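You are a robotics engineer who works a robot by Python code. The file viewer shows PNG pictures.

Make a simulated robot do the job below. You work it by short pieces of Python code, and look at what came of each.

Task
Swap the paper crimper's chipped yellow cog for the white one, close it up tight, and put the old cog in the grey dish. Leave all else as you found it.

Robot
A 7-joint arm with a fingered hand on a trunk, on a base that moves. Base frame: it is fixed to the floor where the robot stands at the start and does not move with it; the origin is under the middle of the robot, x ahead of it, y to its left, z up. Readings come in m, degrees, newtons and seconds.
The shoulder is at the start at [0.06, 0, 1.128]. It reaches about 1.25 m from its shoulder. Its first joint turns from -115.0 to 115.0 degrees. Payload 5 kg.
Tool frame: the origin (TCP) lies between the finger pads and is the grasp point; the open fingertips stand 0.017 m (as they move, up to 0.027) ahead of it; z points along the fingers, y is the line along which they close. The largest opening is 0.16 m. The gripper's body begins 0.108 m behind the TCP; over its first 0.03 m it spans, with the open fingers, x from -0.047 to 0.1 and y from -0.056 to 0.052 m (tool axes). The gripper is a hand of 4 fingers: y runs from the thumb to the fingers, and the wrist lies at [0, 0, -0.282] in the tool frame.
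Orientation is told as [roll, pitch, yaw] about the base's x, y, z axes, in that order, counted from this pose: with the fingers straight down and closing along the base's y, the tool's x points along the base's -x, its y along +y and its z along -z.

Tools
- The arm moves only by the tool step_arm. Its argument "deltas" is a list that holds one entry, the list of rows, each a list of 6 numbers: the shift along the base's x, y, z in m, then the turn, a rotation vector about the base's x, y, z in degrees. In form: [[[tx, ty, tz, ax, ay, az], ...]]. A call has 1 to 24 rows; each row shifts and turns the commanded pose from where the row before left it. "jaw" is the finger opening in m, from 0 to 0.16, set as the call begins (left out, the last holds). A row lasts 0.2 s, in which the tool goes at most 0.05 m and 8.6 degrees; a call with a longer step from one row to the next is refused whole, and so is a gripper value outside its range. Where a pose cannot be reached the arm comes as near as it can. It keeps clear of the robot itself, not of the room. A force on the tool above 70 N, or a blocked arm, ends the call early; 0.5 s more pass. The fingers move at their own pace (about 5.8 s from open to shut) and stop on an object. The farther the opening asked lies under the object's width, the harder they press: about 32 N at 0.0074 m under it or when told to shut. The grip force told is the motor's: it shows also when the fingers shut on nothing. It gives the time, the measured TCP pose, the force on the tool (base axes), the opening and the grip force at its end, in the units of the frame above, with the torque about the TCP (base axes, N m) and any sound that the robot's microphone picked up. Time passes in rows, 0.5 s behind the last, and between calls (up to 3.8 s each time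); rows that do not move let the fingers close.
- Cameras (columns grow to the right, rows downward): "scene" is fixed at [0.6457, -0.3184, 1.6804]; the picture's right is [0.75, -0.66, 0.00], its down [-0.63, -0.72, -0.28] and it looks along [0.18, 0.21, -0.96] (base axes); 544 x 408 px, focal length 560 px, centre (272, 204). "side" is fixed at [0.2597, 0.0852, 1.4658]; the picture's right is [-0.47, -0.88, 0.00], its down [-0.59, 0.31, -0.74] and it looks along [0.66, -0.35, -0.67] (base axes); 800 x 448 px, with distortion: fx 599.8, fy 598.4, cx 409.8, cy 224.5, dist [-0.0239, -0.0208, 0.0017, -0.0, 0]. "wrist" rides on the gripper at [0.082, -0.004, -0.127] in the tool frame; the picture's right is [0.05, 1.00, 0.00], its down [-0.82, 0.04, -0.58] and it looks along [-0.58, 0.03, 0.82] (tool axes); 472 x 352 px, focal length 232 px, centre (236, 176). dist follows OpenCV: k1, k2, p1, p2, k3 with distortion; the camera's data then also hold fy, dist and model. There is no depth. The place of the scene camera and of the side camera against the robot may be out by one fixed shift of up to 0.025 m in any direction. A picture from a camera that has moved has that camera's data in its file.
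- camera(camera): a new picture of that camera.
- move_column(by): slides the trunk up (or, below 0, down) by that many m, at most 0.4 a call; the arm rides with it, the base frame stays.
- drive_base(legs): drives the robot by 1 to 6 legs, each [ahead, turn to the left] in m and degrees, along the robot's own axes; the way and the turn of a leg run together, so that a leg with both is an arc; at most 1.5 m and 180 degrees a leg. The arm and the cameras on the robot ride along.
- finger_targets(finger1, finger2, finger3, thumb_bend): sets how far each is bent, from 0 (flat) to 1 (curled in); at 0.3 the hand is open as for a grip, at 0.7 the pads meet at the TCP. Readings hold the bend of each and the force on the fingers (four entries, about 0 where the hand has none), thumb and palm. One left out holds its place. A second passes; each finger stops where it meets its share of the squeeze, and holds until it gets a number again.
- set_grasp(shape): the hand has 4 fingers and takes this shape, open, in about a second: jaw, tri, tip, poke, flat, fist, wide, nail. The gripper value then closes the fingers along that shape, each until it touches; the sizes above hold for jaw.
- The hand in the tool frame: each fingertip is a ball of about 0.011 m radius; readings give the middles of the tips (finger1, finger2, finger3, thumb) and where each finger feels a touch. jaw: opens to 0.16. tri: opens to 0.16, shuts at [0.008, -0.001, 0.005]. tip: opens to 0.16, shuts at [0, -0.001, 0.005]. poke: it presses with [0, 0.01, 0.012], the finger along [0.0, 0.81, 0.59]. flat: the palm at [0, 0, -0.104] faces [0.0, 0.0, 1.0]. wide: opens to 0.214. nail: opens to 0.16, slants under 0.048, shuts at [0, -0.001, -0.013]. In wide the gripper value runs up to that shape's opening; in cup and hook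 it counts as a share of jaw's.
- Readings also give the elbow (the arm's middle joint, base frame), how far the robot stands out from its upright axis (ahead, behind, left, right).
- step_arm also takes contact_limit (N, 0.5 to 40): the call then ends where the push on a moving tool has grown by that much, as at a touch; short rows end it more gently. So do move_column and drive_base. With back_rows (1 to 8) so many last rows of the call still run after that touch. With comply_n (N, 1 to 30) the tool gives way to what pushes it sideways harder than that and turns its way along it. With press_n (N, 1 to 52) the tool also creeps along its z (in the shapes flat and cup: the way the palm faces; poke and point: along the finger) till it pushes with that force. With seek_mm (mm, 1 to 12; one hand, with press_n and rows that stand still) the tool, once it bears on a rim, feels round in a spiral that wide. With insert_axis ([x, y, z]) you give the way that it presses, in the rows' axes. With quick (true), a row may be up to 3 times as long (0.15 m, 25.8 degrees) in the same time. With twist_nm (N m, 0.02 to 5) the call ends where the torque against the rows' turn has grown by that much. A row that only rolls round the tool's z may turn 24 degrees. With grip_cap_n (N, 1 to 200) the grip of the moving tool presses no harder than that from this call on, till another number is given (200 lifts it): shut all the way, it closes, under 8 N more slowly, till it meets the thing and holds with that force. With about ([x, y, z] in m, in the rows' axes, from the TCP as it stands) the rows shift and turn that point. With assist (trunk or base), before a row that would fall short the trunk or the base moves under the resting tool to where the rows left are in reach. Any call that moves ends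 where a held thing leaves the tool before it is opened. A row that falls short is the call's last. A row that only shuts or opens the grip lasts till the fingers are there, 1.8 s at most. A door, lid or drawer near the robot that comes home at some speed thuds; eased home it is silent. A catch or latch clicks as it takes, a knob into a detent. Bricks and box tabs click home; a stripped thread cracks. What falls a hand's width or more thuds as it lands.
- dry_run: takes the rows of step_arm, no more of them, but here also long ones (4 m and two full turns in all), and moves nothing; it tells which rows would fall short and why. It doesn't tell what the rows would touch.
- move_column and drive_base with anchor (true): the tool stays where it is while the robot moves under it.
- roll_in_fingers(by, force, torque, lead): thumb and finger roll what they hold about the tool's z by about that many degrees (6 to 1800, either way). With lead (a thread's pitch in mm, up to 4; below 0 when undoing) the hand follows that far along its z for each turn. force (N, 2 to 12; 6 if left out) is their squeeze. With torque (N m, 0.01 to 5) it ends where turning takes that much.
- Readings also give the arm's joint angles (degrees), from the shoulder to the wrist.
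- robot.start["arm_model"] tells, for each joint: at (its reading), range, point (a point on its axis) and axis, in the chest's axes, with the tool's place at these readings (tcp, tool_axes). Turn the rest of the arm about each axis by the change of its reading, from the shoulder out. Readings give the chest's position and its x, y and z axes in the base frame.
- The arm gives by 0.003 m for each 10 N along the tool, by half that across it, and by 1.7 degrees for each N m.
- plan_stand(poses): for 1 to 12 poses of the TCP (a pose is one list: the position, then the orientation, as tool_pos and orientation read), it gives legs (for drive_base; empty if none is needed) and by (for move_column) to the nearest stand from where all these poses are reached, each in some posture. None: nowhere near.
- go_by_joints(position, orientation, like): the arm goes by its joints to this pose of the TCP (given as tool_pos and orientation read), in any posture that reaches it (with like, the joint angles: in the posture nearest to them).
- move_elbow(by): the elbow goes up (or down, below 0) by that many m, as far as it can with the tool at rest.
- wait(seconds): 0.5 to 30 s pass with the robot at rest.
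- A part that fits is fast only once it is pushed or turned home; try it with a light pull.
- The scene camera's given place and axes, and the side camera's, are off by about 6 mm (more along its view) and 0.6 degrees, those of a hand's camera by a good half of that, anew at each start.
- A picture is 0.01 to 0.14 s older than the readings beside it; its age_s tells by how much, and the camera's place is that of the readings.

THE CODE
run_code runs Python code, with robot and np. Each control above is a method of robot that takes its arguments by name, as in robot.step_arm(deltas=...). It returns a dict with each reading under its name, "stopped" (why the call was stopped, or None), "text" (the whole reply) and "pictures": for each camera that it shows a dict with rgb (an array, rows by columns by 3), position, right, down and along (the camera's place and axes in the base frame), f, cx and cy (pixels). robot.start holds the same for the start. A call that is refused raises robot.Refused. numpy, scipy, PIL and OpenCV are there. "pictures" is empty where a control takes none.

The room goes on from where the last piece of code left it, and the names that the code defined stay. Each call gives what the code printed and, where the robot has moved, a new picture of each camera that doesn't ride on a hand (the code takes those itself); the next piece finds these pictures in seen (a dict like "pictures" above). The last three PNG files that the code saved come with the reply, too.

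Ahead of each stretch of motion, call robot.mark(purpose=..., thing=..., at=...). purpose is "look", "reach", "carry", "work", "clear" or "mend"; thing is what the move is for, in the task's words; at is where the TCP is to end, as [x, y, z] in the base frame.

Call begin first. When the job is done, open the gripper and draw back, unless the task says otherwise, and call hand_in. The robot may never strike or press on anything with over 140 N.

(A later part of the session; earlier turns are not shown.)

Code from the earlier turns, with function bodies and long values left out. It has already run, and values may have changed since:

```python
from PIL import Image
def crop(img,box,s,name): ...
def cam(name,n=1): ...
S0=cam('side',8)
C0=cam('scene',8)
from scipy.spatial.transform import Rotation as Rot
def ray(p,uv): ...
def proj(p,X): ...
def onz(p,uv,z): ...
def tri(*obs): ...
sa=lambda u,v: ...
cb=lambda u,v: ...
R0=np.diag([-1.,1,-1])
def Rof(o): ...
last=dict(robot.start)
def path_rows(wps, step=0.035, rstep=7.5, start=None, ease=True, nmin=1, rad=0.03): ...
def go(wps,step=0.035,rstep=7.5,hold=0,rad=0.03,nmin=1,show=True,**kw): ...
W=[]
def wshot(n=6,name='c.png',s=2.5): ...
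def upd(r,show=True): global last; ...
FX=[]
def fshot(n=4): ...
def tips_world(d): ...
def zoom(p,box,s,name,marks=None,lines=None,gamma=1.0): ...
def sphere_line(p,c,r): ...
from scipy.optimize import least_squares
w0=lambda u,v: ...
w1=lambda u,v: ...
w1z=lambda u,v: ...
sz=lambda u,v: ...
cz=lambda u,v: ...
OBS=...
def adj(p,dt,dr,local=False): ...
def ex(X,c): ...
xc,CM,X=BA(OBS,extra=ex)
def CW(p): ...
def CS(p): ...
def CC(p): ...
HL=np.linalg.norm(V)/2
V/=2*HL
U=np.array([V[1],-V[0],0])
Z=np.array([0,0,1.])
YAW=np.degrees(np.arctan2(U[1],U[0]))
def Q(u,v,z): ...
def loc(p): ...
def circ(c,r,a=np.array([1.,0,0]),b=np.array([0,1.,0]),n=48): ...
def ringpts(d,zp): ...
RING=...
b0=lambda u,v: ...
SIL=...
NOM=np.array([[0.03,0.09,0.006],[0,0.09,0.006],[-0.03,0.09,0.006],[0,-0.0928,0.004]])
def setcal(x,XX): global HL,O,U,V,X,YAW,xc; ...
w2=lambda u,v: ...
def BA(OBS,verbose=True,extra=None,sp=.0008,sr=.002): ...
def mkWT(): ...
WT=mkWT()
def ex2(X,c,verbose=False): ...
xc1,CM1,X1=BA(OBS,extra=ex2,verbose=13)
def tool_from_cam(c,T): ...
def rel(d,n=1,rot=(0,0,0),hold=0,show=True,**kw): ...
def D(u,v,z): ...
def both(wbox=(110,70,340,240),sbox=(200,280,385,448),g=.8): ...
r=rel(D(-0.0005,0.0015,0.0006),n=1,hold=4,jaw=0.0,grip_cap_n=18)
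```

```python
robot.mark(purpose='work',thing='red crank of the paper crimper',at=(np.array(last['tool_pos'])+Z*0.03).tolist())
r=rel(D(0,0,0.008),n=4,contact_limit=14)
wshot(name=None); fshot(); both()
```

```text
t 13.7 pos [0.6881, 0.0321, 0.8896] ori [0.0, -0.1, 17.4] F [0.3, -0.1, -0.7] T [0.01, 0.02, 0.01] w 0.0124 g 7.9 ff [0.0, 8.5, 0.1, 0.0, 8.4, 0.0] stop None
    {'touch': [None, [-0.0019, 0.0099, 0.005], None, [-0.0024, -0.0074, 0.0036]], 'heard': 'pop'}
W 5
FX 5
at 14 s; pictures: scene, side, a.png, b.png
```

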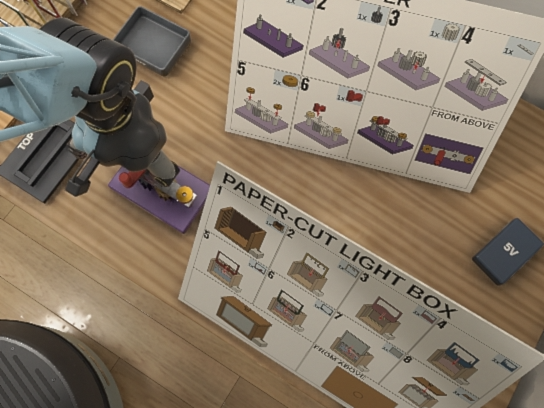

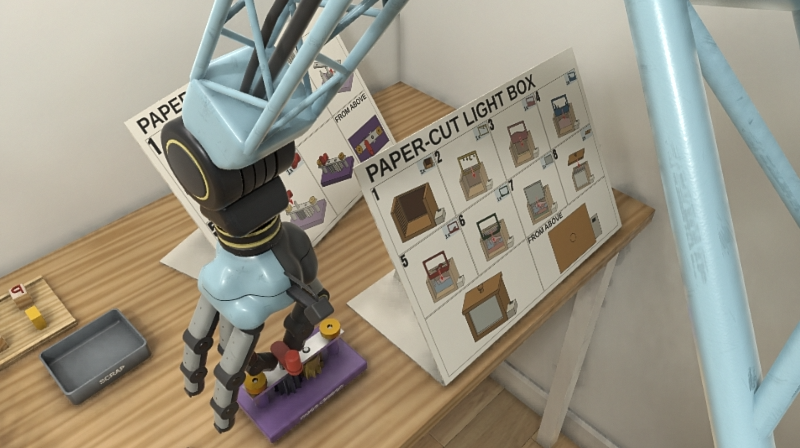

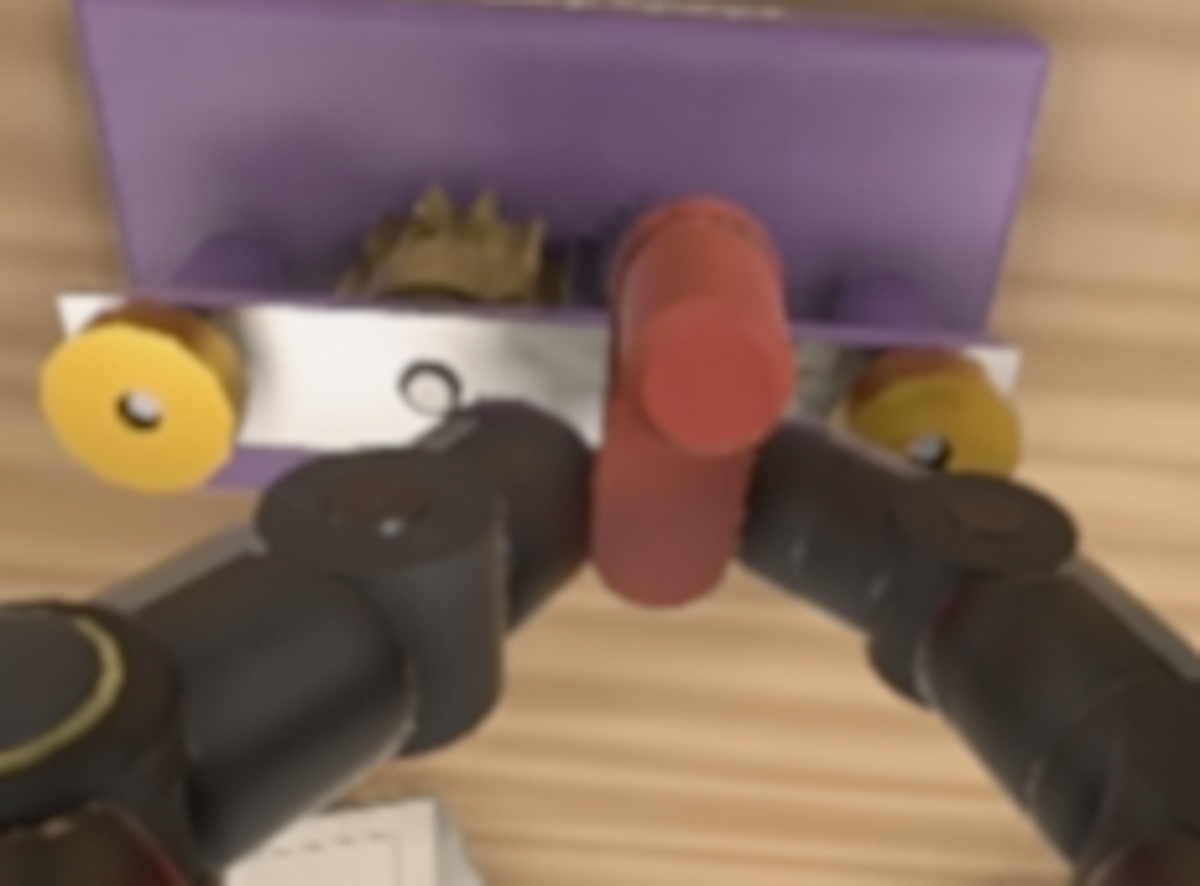

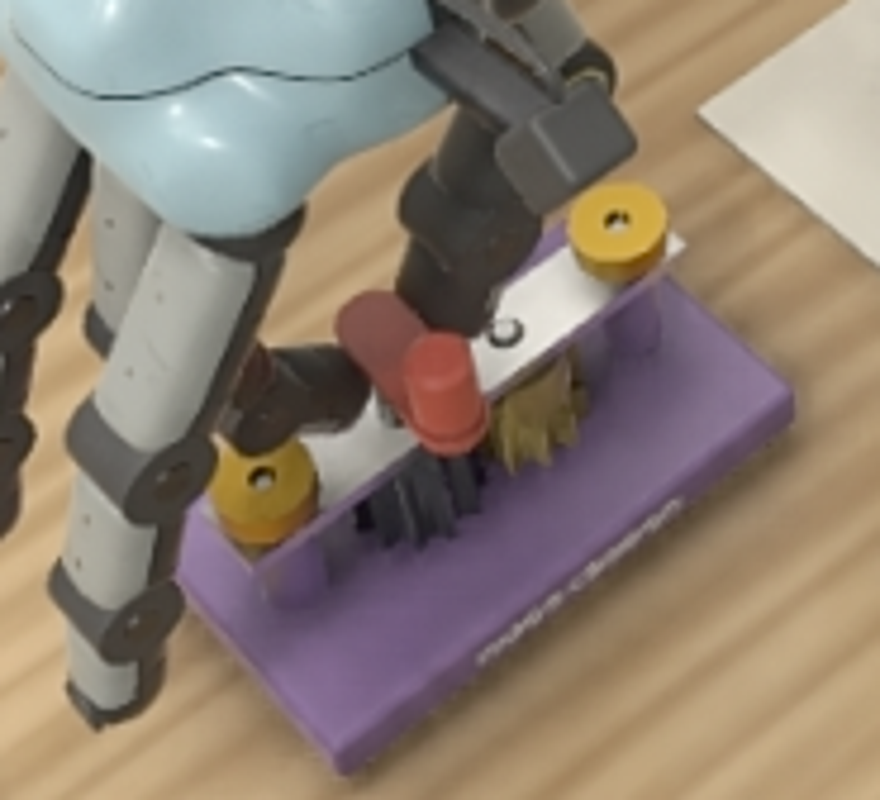

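```python
print(last['fingertips'],last['bend'])
for k in ('plBR','plBL','plFR','footLB'): print(k,loc(X[k]))
Y2=YAW-90
CRP=Q(-0.015,0.122,0.819)
robot.mark(purpose='carry',thing='red crank of the paper crimper',at=CRP.tolist())
p0=np.array(last['tool_pos'])
wp=[(p0+Z*0.04,[0,0,YAW]),(Q(-0.015,0.122,0.925),[0,0,Y2+15]),(Q(-0.015,0.122,0.845),[0,0,Y2])]
rows=[[0,0,.004,0,0,0],[0,0,.006,0,0,0]]+path_rows(wp,step=0.02,rad=0.025,start=(p0+Z*.01,last['orientation']))
print(len(rows),robot.dry_run(deltas=[rows[:24]])['text'])
if len(rows)<=24:
    r=upd(robot.step_arm(deltas=[rows])); print(r['fingertips'],r['joint angles'])
    wshot(); fshot(); zoom(FX[-1]['side'],(120,280,385,448),5,'b.png',gamma=.8); zoom(FX[-1]['scene'],(40,110,220,240),7,'a.png',gamma=.8)
```

```text
[[0.0296, 0.0937, 0.0045], [-0.0005, 0.0173, 0.0063], [-0.0302, 0.0943, 0.0054], [-0.0001, -0.0179, 0.0038]] [0.27, 0.67, 0.27, 0.67]
plBR [0.0161 0.147  0.8111]
plBL [0.016  0.2446 0.8111]
plFR [-0.1204  0.1475  0.8111]
footLB [ 0.0586 -0.1251  0.8028]
20 every row is in reach
fingertips at the last pose, as now bent (base frame): [[0.725, 0.181, 0.84], [0.66, 0.13, 0.839], [0.742, 0.123, 0.84], [0.626, 0.12, 0.841]]
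t 18.3 pos [0.6434, 0.125, 0.8447] ori [0.1, 0.5, -73.0] F [0.0, -0.7, 0.1] T [-0.02, 0.0, 0.01] w 0.011 g 8.3 ff [0.1, 8.4, 0.0, 0.0, 8.1, 0.0] stop None
    {'touch': [None, [-0.0019, 0.0101, 0.0055], None, [-0.0018, -0.008, 0.0039]]}
[[0.0296, 0.0937, 0.0045], [0.0, 0.017, 0.0072], [-0.0302, 0.0943, 0.0054], [-0.0001, -0.0179, 0.0038]] [-9.7, 36.3, 2.6, 113.9, -2.1, 29.7, -3.3]
W 6
FX 6
at 18 s; pictures: scene, side, c.png, b.png, a.png
```

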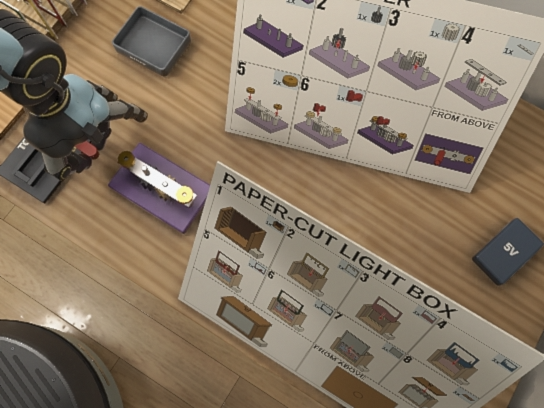

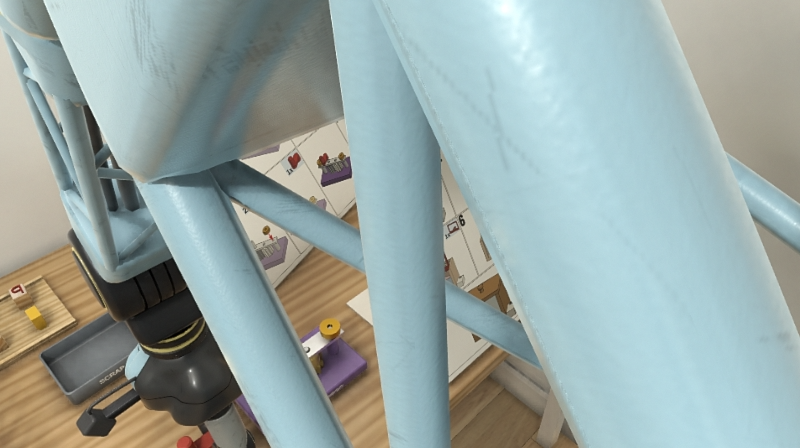

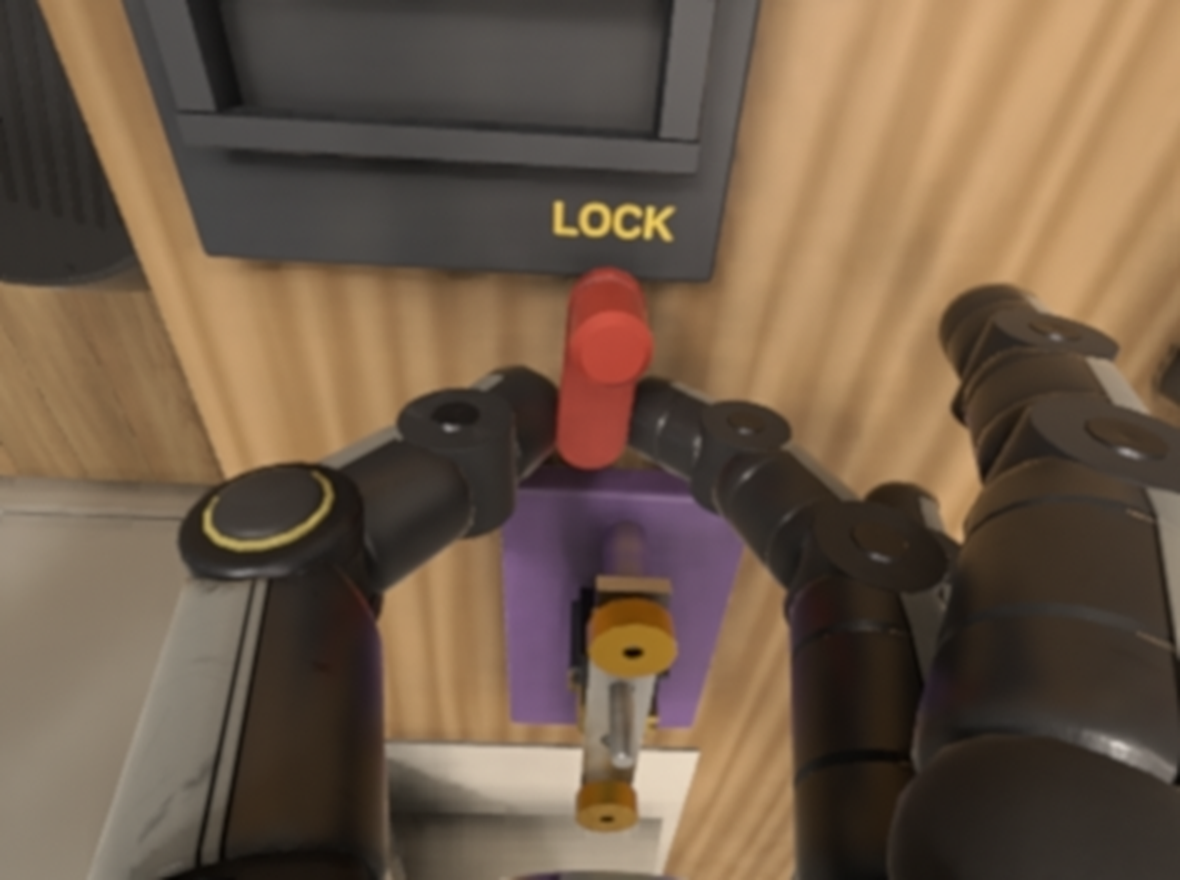

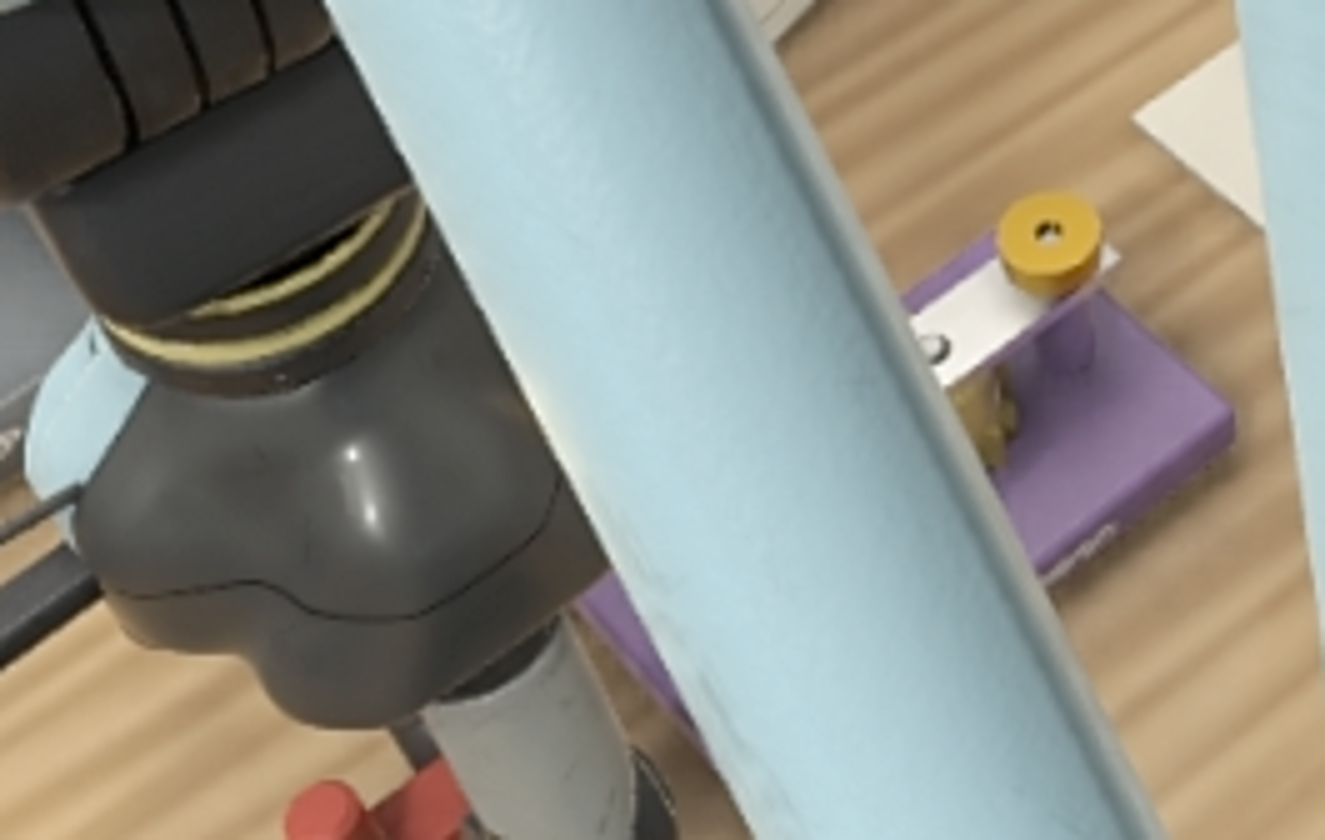

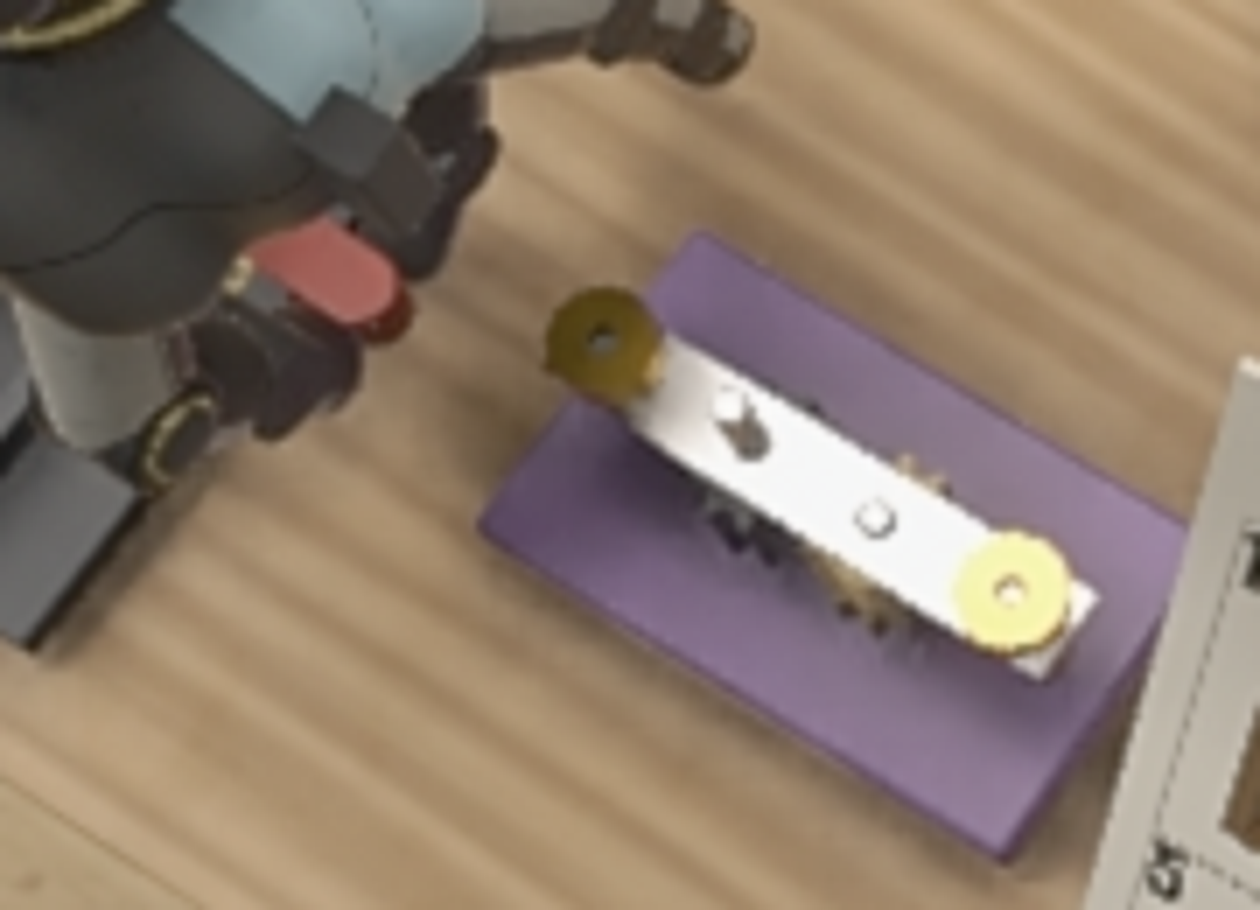

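```python
zoom(W[6],(190,180,310,345),8,'a.png',gamma=.8)
zoom(W[6],(60,60,320,200),5,'b.png',gamma=.8);
```

```text
at 18 s; pictures: a.png, b.png
```

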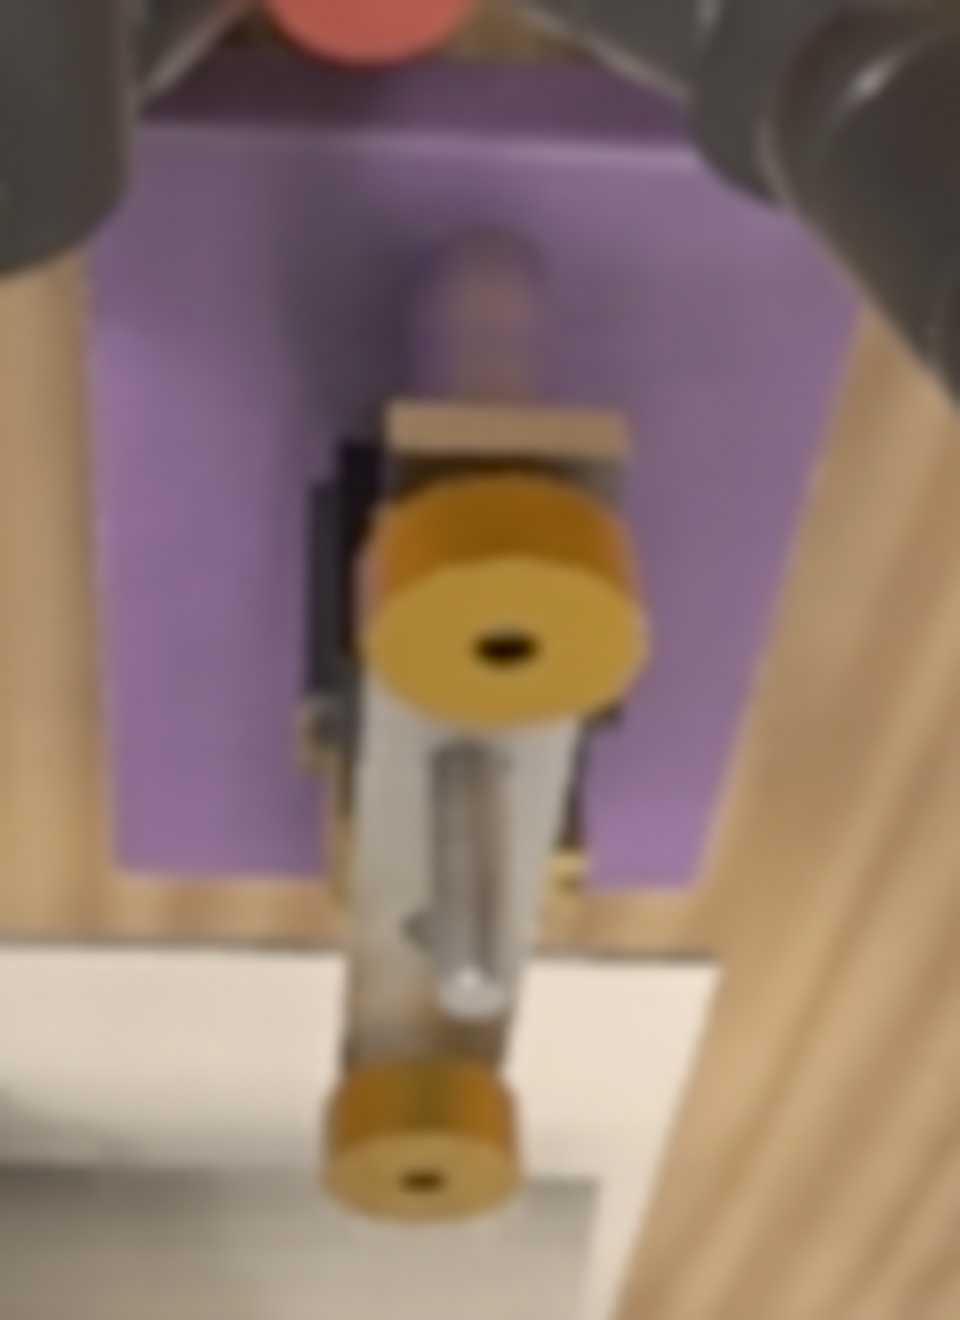

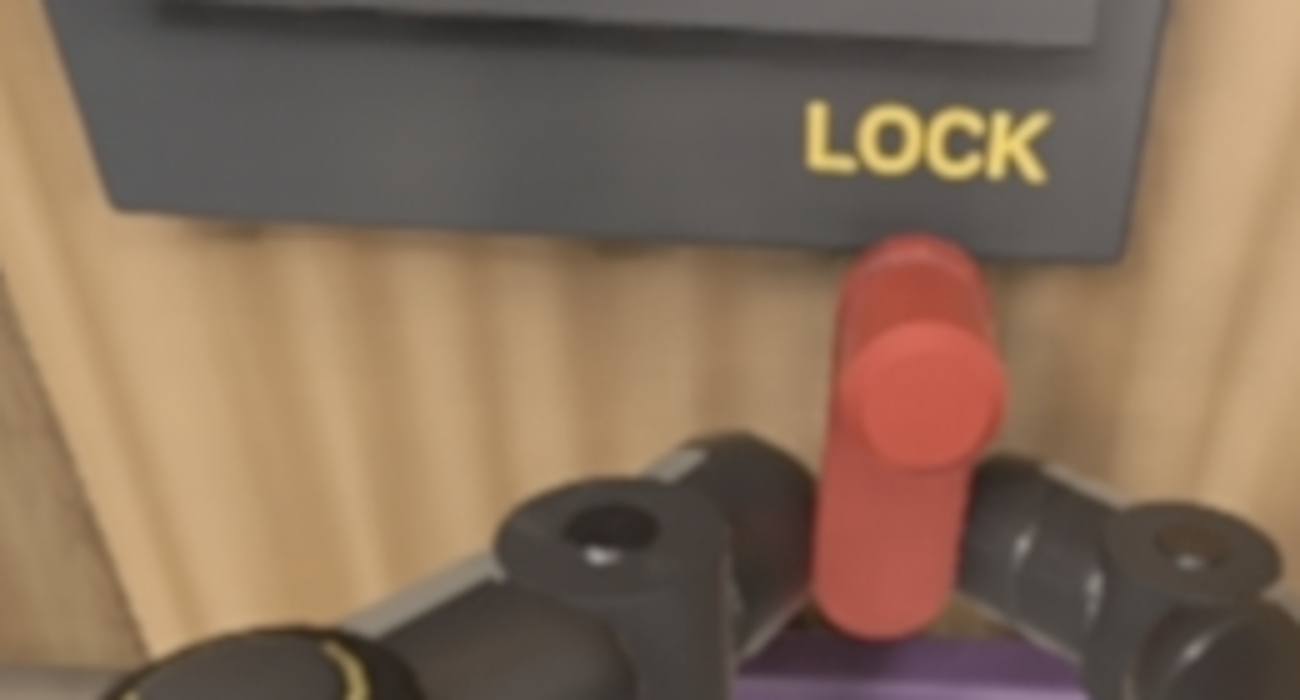

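```python
w6=lambda u,v:(190+u/8,180+v/8); w6b=lambda u,v:(60+u/5,60+v/5)
for k,uv in {'nutL':w6(506,648),'nutR':w6(422,1181),'bFR':w6(116,873),'bBR':w6(695,891),'barFL':w6(388,448),'footLB':w6(723,962),'plBR':w6b(1121,264),'plFR':w6b(112,210)}.items(): OBS[k][6]=uv
WT=mkWT(); print(WT)
xc1,CM1,X1=BA(OBS,extra=ex2,verbose=16); ex2(X1,CM1,True); setcal(xc1,X1)
c=CM1[6]
print('shaft top',loc(tri((c,w6(472,996)),(CM1['C'],(40+728/7,110+405/7)))[0]))
def onplane(p,uv,pt,n):
    o,d=ray(p,uv); return o+d*((pt-o)@n)/(d@n)
for uv in [(388,403),(388,448),(631,457),(625,412)]: print(loc(onplane(c,w6(*uv),Q(0,.068,0),V)))
for uv in [(472,996),(468,762),(432,850),(505,850)]: print(loc(onplane(c,w6(*uv),Q(0,.0167,0),V)))
for uv in [(500,62),(500,135),(500,150)]: print(loc(onplane(c,w6(*uv),Q(0,.074,0),V)))
```

```text
{'f': 232.5, 'cx': 236.0, 'cy': 176.0, 'position': array([ 0.0825, -0.0049, -0.1282]), 'right': array([0.0514, 0.9987, 0.001 ]), 'down': array([-0.8163,  0.0426, -0.5761]), 'along': array([-0.5754,  0.0288,  0.8174])}
cost 58.1031033332326
[ 0.0011 -0.0033  0.0032 -0.0021 -0.0028 -0.0045] [0.0005 0.0005 0.0007 0.0022 0.0023 0.0023]
[[ 0.      0.0007 -0.0006  0.0007 -0.0023  0.0009]
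 [ 0.0003 -0.0002  0.0001  0.001   0.0005  0.0004]
 [-0.0004 -0.0005 -0.     -0.0006 -0.0003 -0.001 ]
 [-0.0001  0.      0.0003 -0.0018  0.0015 -0.001 ]]
nutL [0.6782 0.0672 0.8658] [0.0007 0.0005 0.001 ] {'S': [0.4, 0.0], 'C': [0.1, 0.2], 0: [0.3, -0.2], 1: [-0.2, 0.2], 2: [0.2, 0.4], 6: [-0.1, -0.2]}
nutR [ 0.7106 -0.0378  0.8657] [0.0008 0.0006 0.001 ] {'S': [0.3, 0.2], 'C': [0.2, 0.1], 0: [0.2, -0.2], 1: [0.1, -0.0], 2: [0.1, 0.2], 6: [0.1, 0.3]}
pin [ 0.6992 -0.0012  0.855 ] [0.0008 0.0005 0.0014] {'S': [0.2, -0.2], 'C': [0.2, -0.1], 0: [0.4, -0.1], 1: [0.2, -0.1], 2: [-0.0, 0.0]}
knob [0.6568 0.021  0.9065] [0.0007 0.0005 0.0012] {'S': [0.2, -0.1], 'C': [-0.2, -0.0], 0: [0.2, 0.6], 1: [-0.0, 0.8], 2: [-0.1, -0.6]}
hub [0.6904 0.0311 0.881 ] [0.0008 0.0005 0.0013] {'S': [-0.6, 0.1], 'C': [0.0, 0.4], 0: [-0.1, -0.7], 1: [-0.1, -0.2], 2: [0.0, 0.4]}
bFL [0.6307 0.0725 0.8167] [0.0007 0.0006 0.0012] {'S': [-0.9, -0.2], 'C': [0.2, 0.4], 0: [0.4, 0.2], 1: [0.0, -0.1], 2: [-0.3, -0.2]}
bFR [ 0.6744 -0.0688  0.8167] [0.0008 0.0007 0.0012] {'S': [-0.2, 0.1], 'C': [-0.2, -0.3], 0: [-0.7, -0.1], 1: [-0.2, -0.1], 2: [0.1, -0.2], 6: [0.3, -0.0]}
bBL [0.7148 0.0989 0.8166] [0.0008 0.0007 0.0012] {'S': [0.0, -0.3], 'C': [0.0, -0.0], 0: [0.2, 0.2], 1: [0.0, -0.3]}
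bBR [ 0.7584 -0.0432  0.8167] [0.001  0.0007 0.0012] {0: [0.1, 0.0], 1: [-0.1, -0.1], 2: [-0.0, 0.1], 6: [-0.0, -0.0]}
barFR [ 0.7037 -0.0539  0.8544] [0.0008 0.0006 0.001 ] {'S': [0.5, -0.3], 'C': [-0.2, -0.1], 0: [-0.3, 0.1], 1: [0.4, -0.1], 2: [0.1, 0.0]}
barFL [0.6633 0.0763 0.8545] [0.0006 0.0005 0.001 ] {'S': [0.1, 0.1], 'C': [0.2, -0.5], 0: [-0.0, 0.3], 1: [0.2, -0.1], 2: [-0.3, -0.1], 6: [-0.2, -0.0]}
footLB [ 0.7879 -0.0877  0.8013] [0.0011 0.0009 0.0014] {'S': [-0.3, 0.3], 0: [-0.3, -0.0], 1: [-0.1, -0.1], 6: [0.1, 0.1]}
footPC [0.9973 0.1334 0.8013] [0.0018 0.0013 0.0015] {'S': [-0.2, -0.0], 0: [-0.0, -0.1], 1: [-0.1, -0.1]}
plBR [0.6662 0.1597 0.8122] [0.0007 0.0006 0.0012] {'C': [-0.4, -0.3], 0: [-0.1, 0.7], 1: [-0.4, -0.2], 6: [-0.1, 0.0]}
plBL [0.6371 0.2527 0.8122] [0.0009 0.001  0.0012] {'C': [0.1, 0.4], 0: [0.2, 0.3], 1: [-0.0, 0.1]}
plFR [0.5355 0.1197 0.8122] [0.0008 0.0007 0.0011] {'C': [-0.2, 0.0], 0: [-0.1, -0.1], 6: [0.1, -0.0]}
[0.1971 0.029 ] [ 0.2791  0.4908  0.9387  0.6678  0.2644  0.0964  0.036  -0.3276 -1.1628 -0.4211  0.1316 -0.0482 -0.5231  0.0661  0.7048 -0.4948  0.0747  0.2904  0.0105
 -0.3995 -0.4122 -0.1738 -0.088 ] [-0.2427  0.3881 -0.089   0.104  -0.4636 -0.2438 -0.7065 -0.1917 -1.2489  0.8013 -0.4597  0.2635]
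[0.6944 0.0147 0.    ] 0.05496466435042737 17.164446874403097
shaft top [-0.0002  0.0175  0.8785]
[-0.0113  0.068   0.8491]
[-0.0114  0.068   0.8545]
[0.011  0.068  0.8545]
[0.0111 0.068  0.8491]
[-0.0004  0.0167  0.878 ]
[0.0003 0.0167 0.8533]
[-0.0039  0.0167  0.8634]
[0.0037 0.0167 0.8631]
[0.0012 0.074  0.8038]
[0.0005 0.074  0.8165]
[0.0004 0.074  0.819 ]
at 18 s; pictures: none, as the robot has not moved
```

```python
print(loc(last['tool_pos']))
rows=[[0,0,dz,0,-0.06,0] for dz in (-.005,-.005,-.005,-.004,-.003,-.002,-.0015,-.0015)]
r=upd(robot.step_arm(deltas=[rows],contact_limit=2.0))
wshot(name='a.png',s=2)
```

```text
[-0.0161  0.1205  0.8447]
t 20.7 pos [0.6444, 0.1247, 0.8184] ori [0.5, 0.1, -73.1] F [0.1, 0.0, 0.9] T [-0.05, 0.02, 0.0] w 0.0109 g 8.8 ff [0.0, 9.0, 0.0, 0.0, 9.3, 0.0] stop stopped in row 8: the force on the tool changed by as much as was asked; the commanded pose now lies on the row's line, as far along as the tool got
    {'touch': [None, [-0.0019, 0.0097, 0.0057], None, [-0.0021, -0.0093, 0.0042]], 'stopped in row 8': "the force on the tool changed by as much as was asked; the commanded pose now lies on the row's line, as far along as the tool got"}
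W 7
at 21 s; pictures: scene, side, a.png
```

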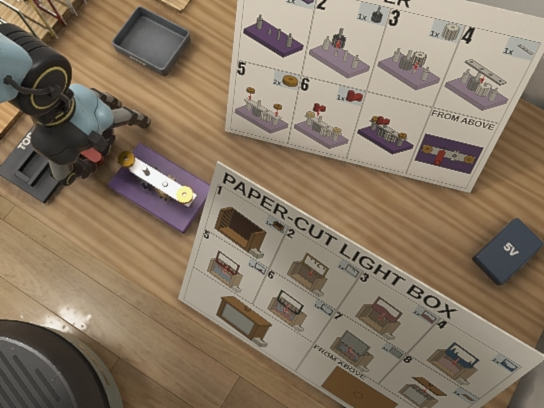

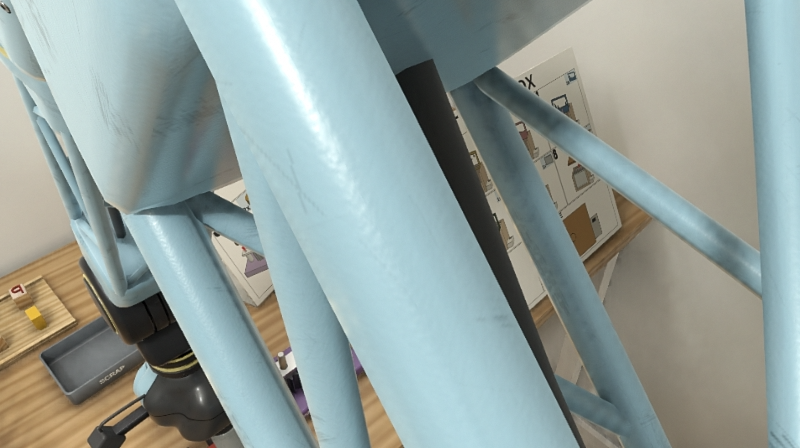

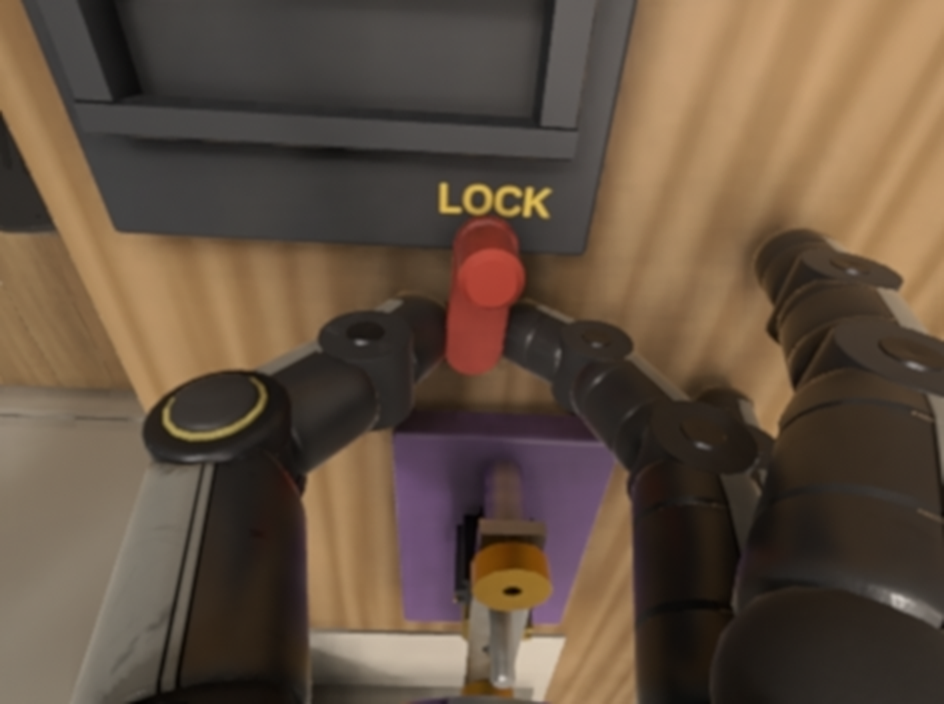

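```python
robot.mark(purpose='clear',thing='red crank of the paper crimper',at=(np.array(last['tool_pos'])+Z*0.07).tolist())
r=rel([0,0,0],hold=2,jaw=0.038)
wshot(name=None); zoom(W[-1],(160,80,320,220),6,'a.png');
def campose(p=None):
    p=p or W[-1]; return tool_from_cam(p,WT)
print(campose())
```

```text
t 22.4 pos [0.6443, 0.1247, 0.8182] ori [0.5, 0.1, -73.1] F [-0.1, 0.5, 0.1] T [0.0, 0.03, -0.03] w 0.0399 g 0.0 ff [0.0, 0.0, 0.0, 0.0, 0.0, 0.0] stop None
    {'mean force': [-0.1, -0.16, 0.69]}
W 8
(array([0.6456, 0.1235, 0.8199]), array([  0.4701,  -0.017 , -72.9023]))
at 22 s; pictures: scene, side, a.png
```

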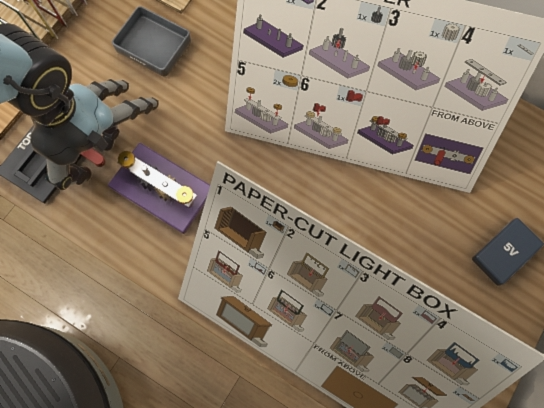

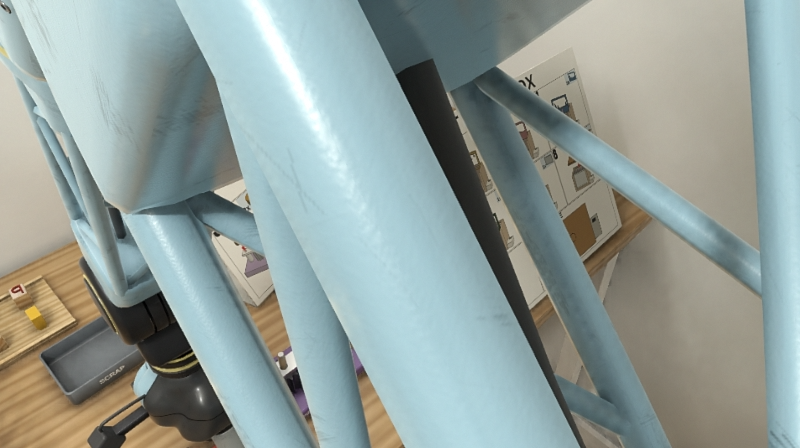

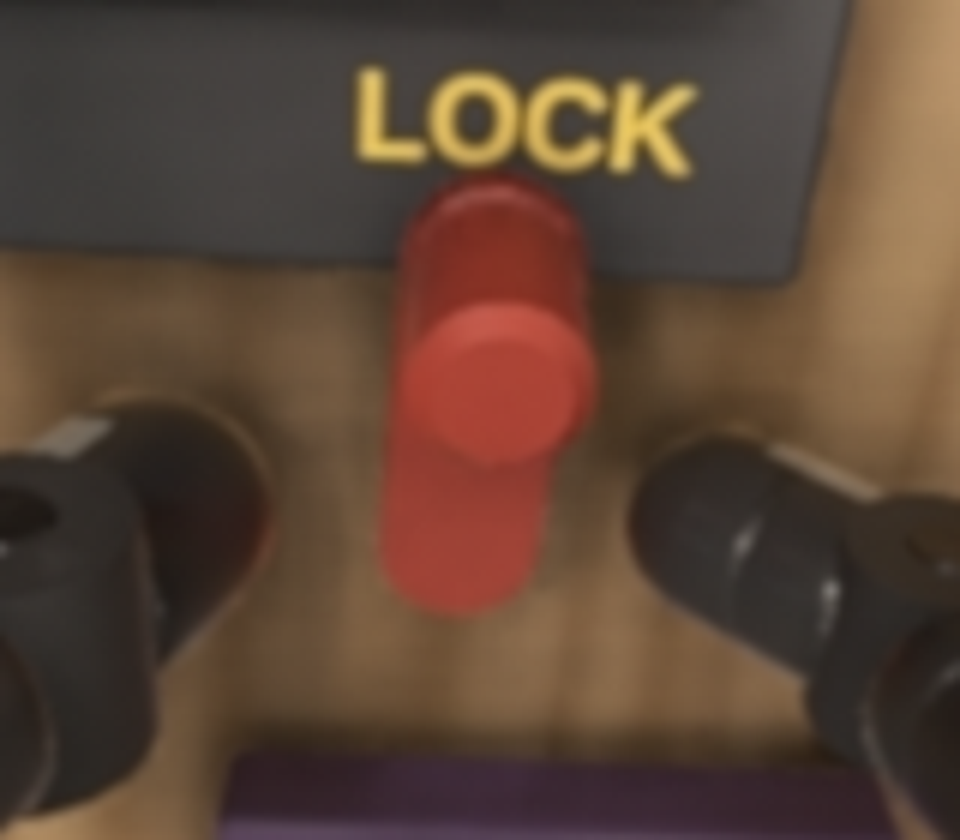

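```python
Y2=YAW-90
p0=np.array(last['tool_pos'])
robot.mark(purpose='reach',thing='left nut of the paper crimper',at=Q(0,HL,0.8662).tolist())
r=go([([p0[0],p0[1],0.905],[0,0,Y2]),(Q(0,HL,0.905),None),(Q(0,HL,0.885),[0,0,Y2])],step=0.022,rad=0.02,jaw=0.04)
def CT(): return adj(WT,xc[15:18],xc[18:21],True)
def est(p=None):
    # best guess of the tool pose: mean of the reading and the camera's own pose
    p=p or W[-1]; a,o=campose(p); return (a+p['tool_pos'])/2,(o+p['ori'])/2
def camat(pos,ori,p=None):
    T=CT(); R=Rof(ori); q=dict(T); q['position']=pos+R@T['position']
    for k in('right','down','along'): q[k]=R@T[k]
    if p is not None: q['rgb']=p['rgb']
    return q
def CE(p=None): p=p or W[-1]; return camat(*est(p),p)
def rect(u,v,z): return np.array([Q(u,v,z),Q(u,-v,z),Q(-u,-v,z),Q(-u,v,z),Q(u,v,z)])
wshot(name=None); print(est(),loc(est()[0]))
mdl=[circ(Q(0,HL,.8658),.013),circ(Q(0,HL,.8658),.003),circ(Q(0,-HL,.8658),.013),circ(Q(0,-.0167,.8545),.0045),rect(.044,.074,.8167),rect(.0112,.068,.8545)]
p=CE(); zoom(p,(150,90,330,300),5.5,'a.png',lines=[proj(p,m) for m in mdl],gamma=.8);
```

```text
t 24.8 pos [0.6788, 0.0663, 0.8845] ori [0.0, -0.2, -72.9] F [0.5, 0.0, -0.1] T [0.01, 0.0, 0.02] w 0.0411 g 0.0 ff [0.1, 0.0, 0.0, 0.1, 0.0, 0.0] stop None
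W 9
(array([0.6783, 0.0662, 0.8854]), array([  0.0587,  -0.2581, -72.9783])) [-0.0002  0.054   0.8854]
at 25 s; pictures: scene, side, a.png
```

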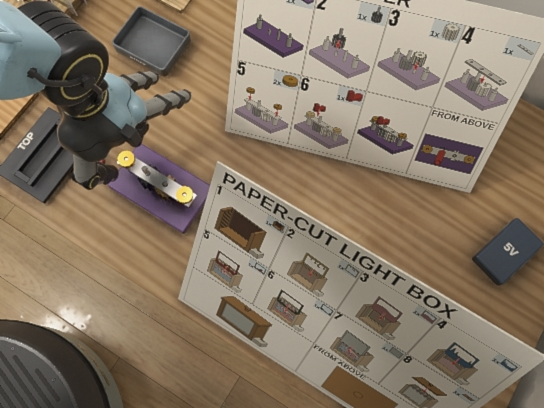

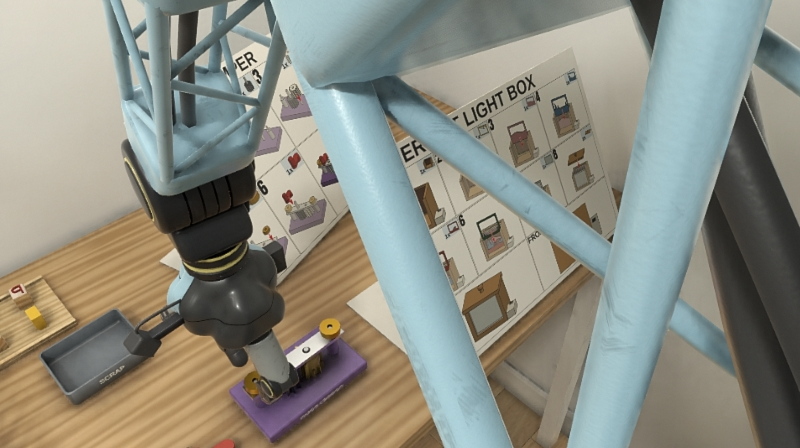

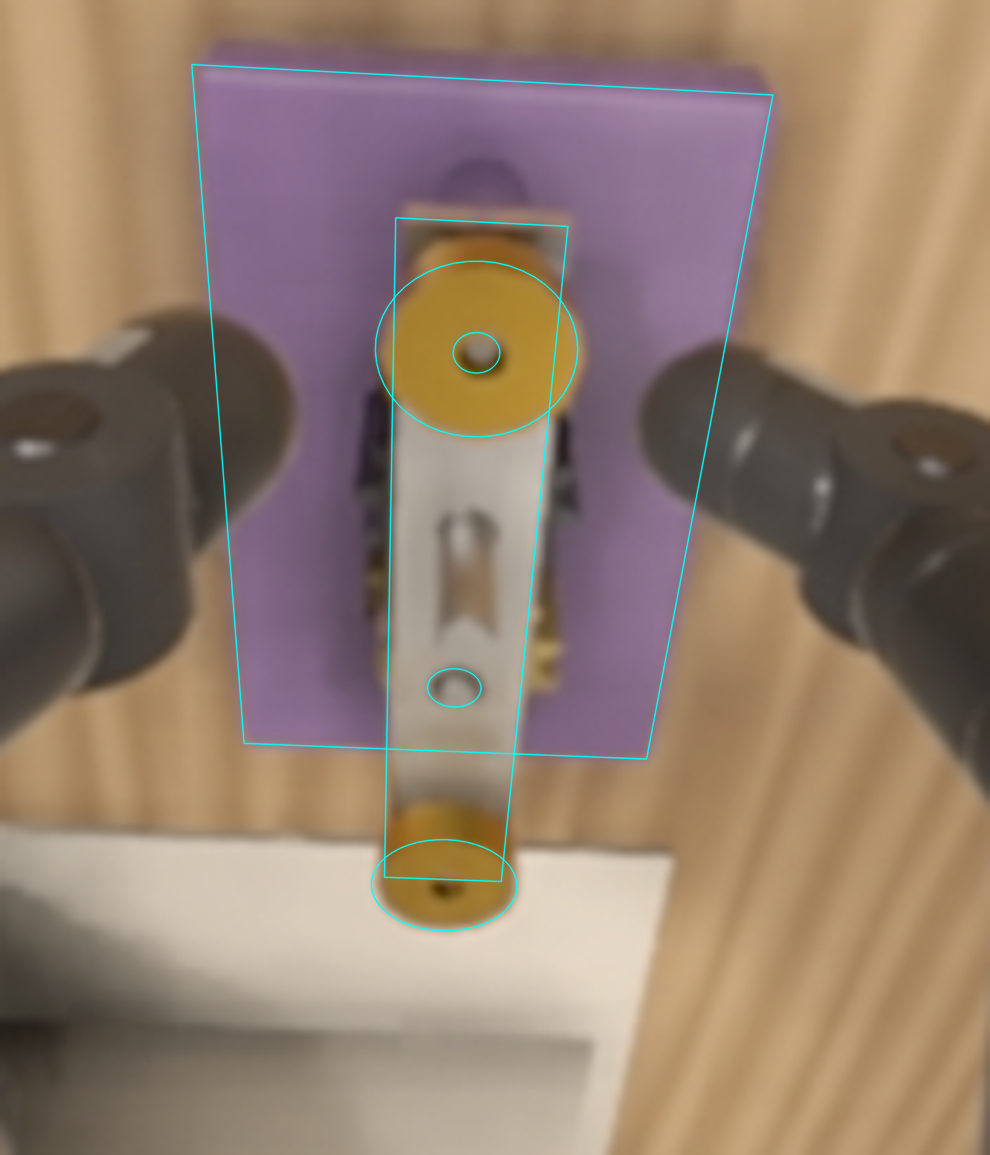

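```python
r=rel(D(0.0003,0.0006,0.8662-0.8852),n=4,rot=(0,0.2,0),jaw=0.034,contact_limit=4)
wshot(name=None); fshot(); a=zoom(W[-1],(170,110,310,230),6,None,gamma=.8)
robot.mark(purpose='work',thing='left nut of the paper crimper',at=Q(0,HL,0.876).tolist())
r=upd(robot.roll_in_fingers(by=-360,lead=-1.0,force=8)); print(r['text'][:600]); print(r['fingertips'])
wshot(name=None); fshot(); b=zoom(W[-1],(170,110,310,230),6,None,gamma=.8)
Image.fromarray(np.hstack([a,b])).save('a.png')
```

```text
t 26.2 pos [0.6784, 0.0684, 0.8677] ori [-0.1, 0.2, -73.0] F [-0.3, -0.5, 0.1] T [0.01, 0.01, 0.01] w 0.0321 g 0.1 ff [0.0, 0.0, 0.0, 0.0, 0.0, 0.0] stop None
W 10
FX 7
t 80.0 pos [0.6873, 0.0694, 0.8808] ori [0.8, 0.6, -69.3] F [1.7, 0.7, 0.8] T [0.03, -0.03, 0.01] w 0.0018 g 32.3 ff [0.1, 0.0, 0.0, 0.0, 0.0, 0.0] stop the grip shut on nothing
    {'mean force': [3.37, 0.78, 0.85], 'fingers rolled': -160.0, 'strokes': 5}
time_s: 80.0
tool_pos: [0.6873, 0.0694, 0.8808]
orientation: [0.8, 0.6, -69.3]
contact_force: [1.7, 0.7, 0.8]
mean force: [3.37, 0.78, 0.85]
ft_torque: [0.03, -0.03, 0.01]
gripper_width: 0.0018
grip_force: 32.3
shape: tip
bend: [0.11, 0.67, 0.11, 0.7]
finger forces: [0.1, 0.0, 0.0, 0.0, 0.0, 0.0]
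fingertips: [[0.0301, 0.1131, -0.0062], [0.0005, 0.0175, 0.005], [-0.0299, 0.1134, -0.006], [0.0001, 0.0011, -0.0001]]
joint angles: [-2.3, 35.2, 4.7, 108.9, -3.3, 35.4, -11.9]
elbow: [0.3838, 0.0155, 1.5106]
trunk travel left (down, up): [-0.483, 0.507]
robot x, y, heading: [0.0006, -0.0022, 0.3]
sta
[[0.0301, 0.1131, -0.0062], [0.0005, 0.0175, 0.005], [-0.0299, 0.1134, -0.006], [0.0001, 0.0011, -0.0001]]
W 11
FX 8
at 80 s; pictures: scene, side, a.png
```

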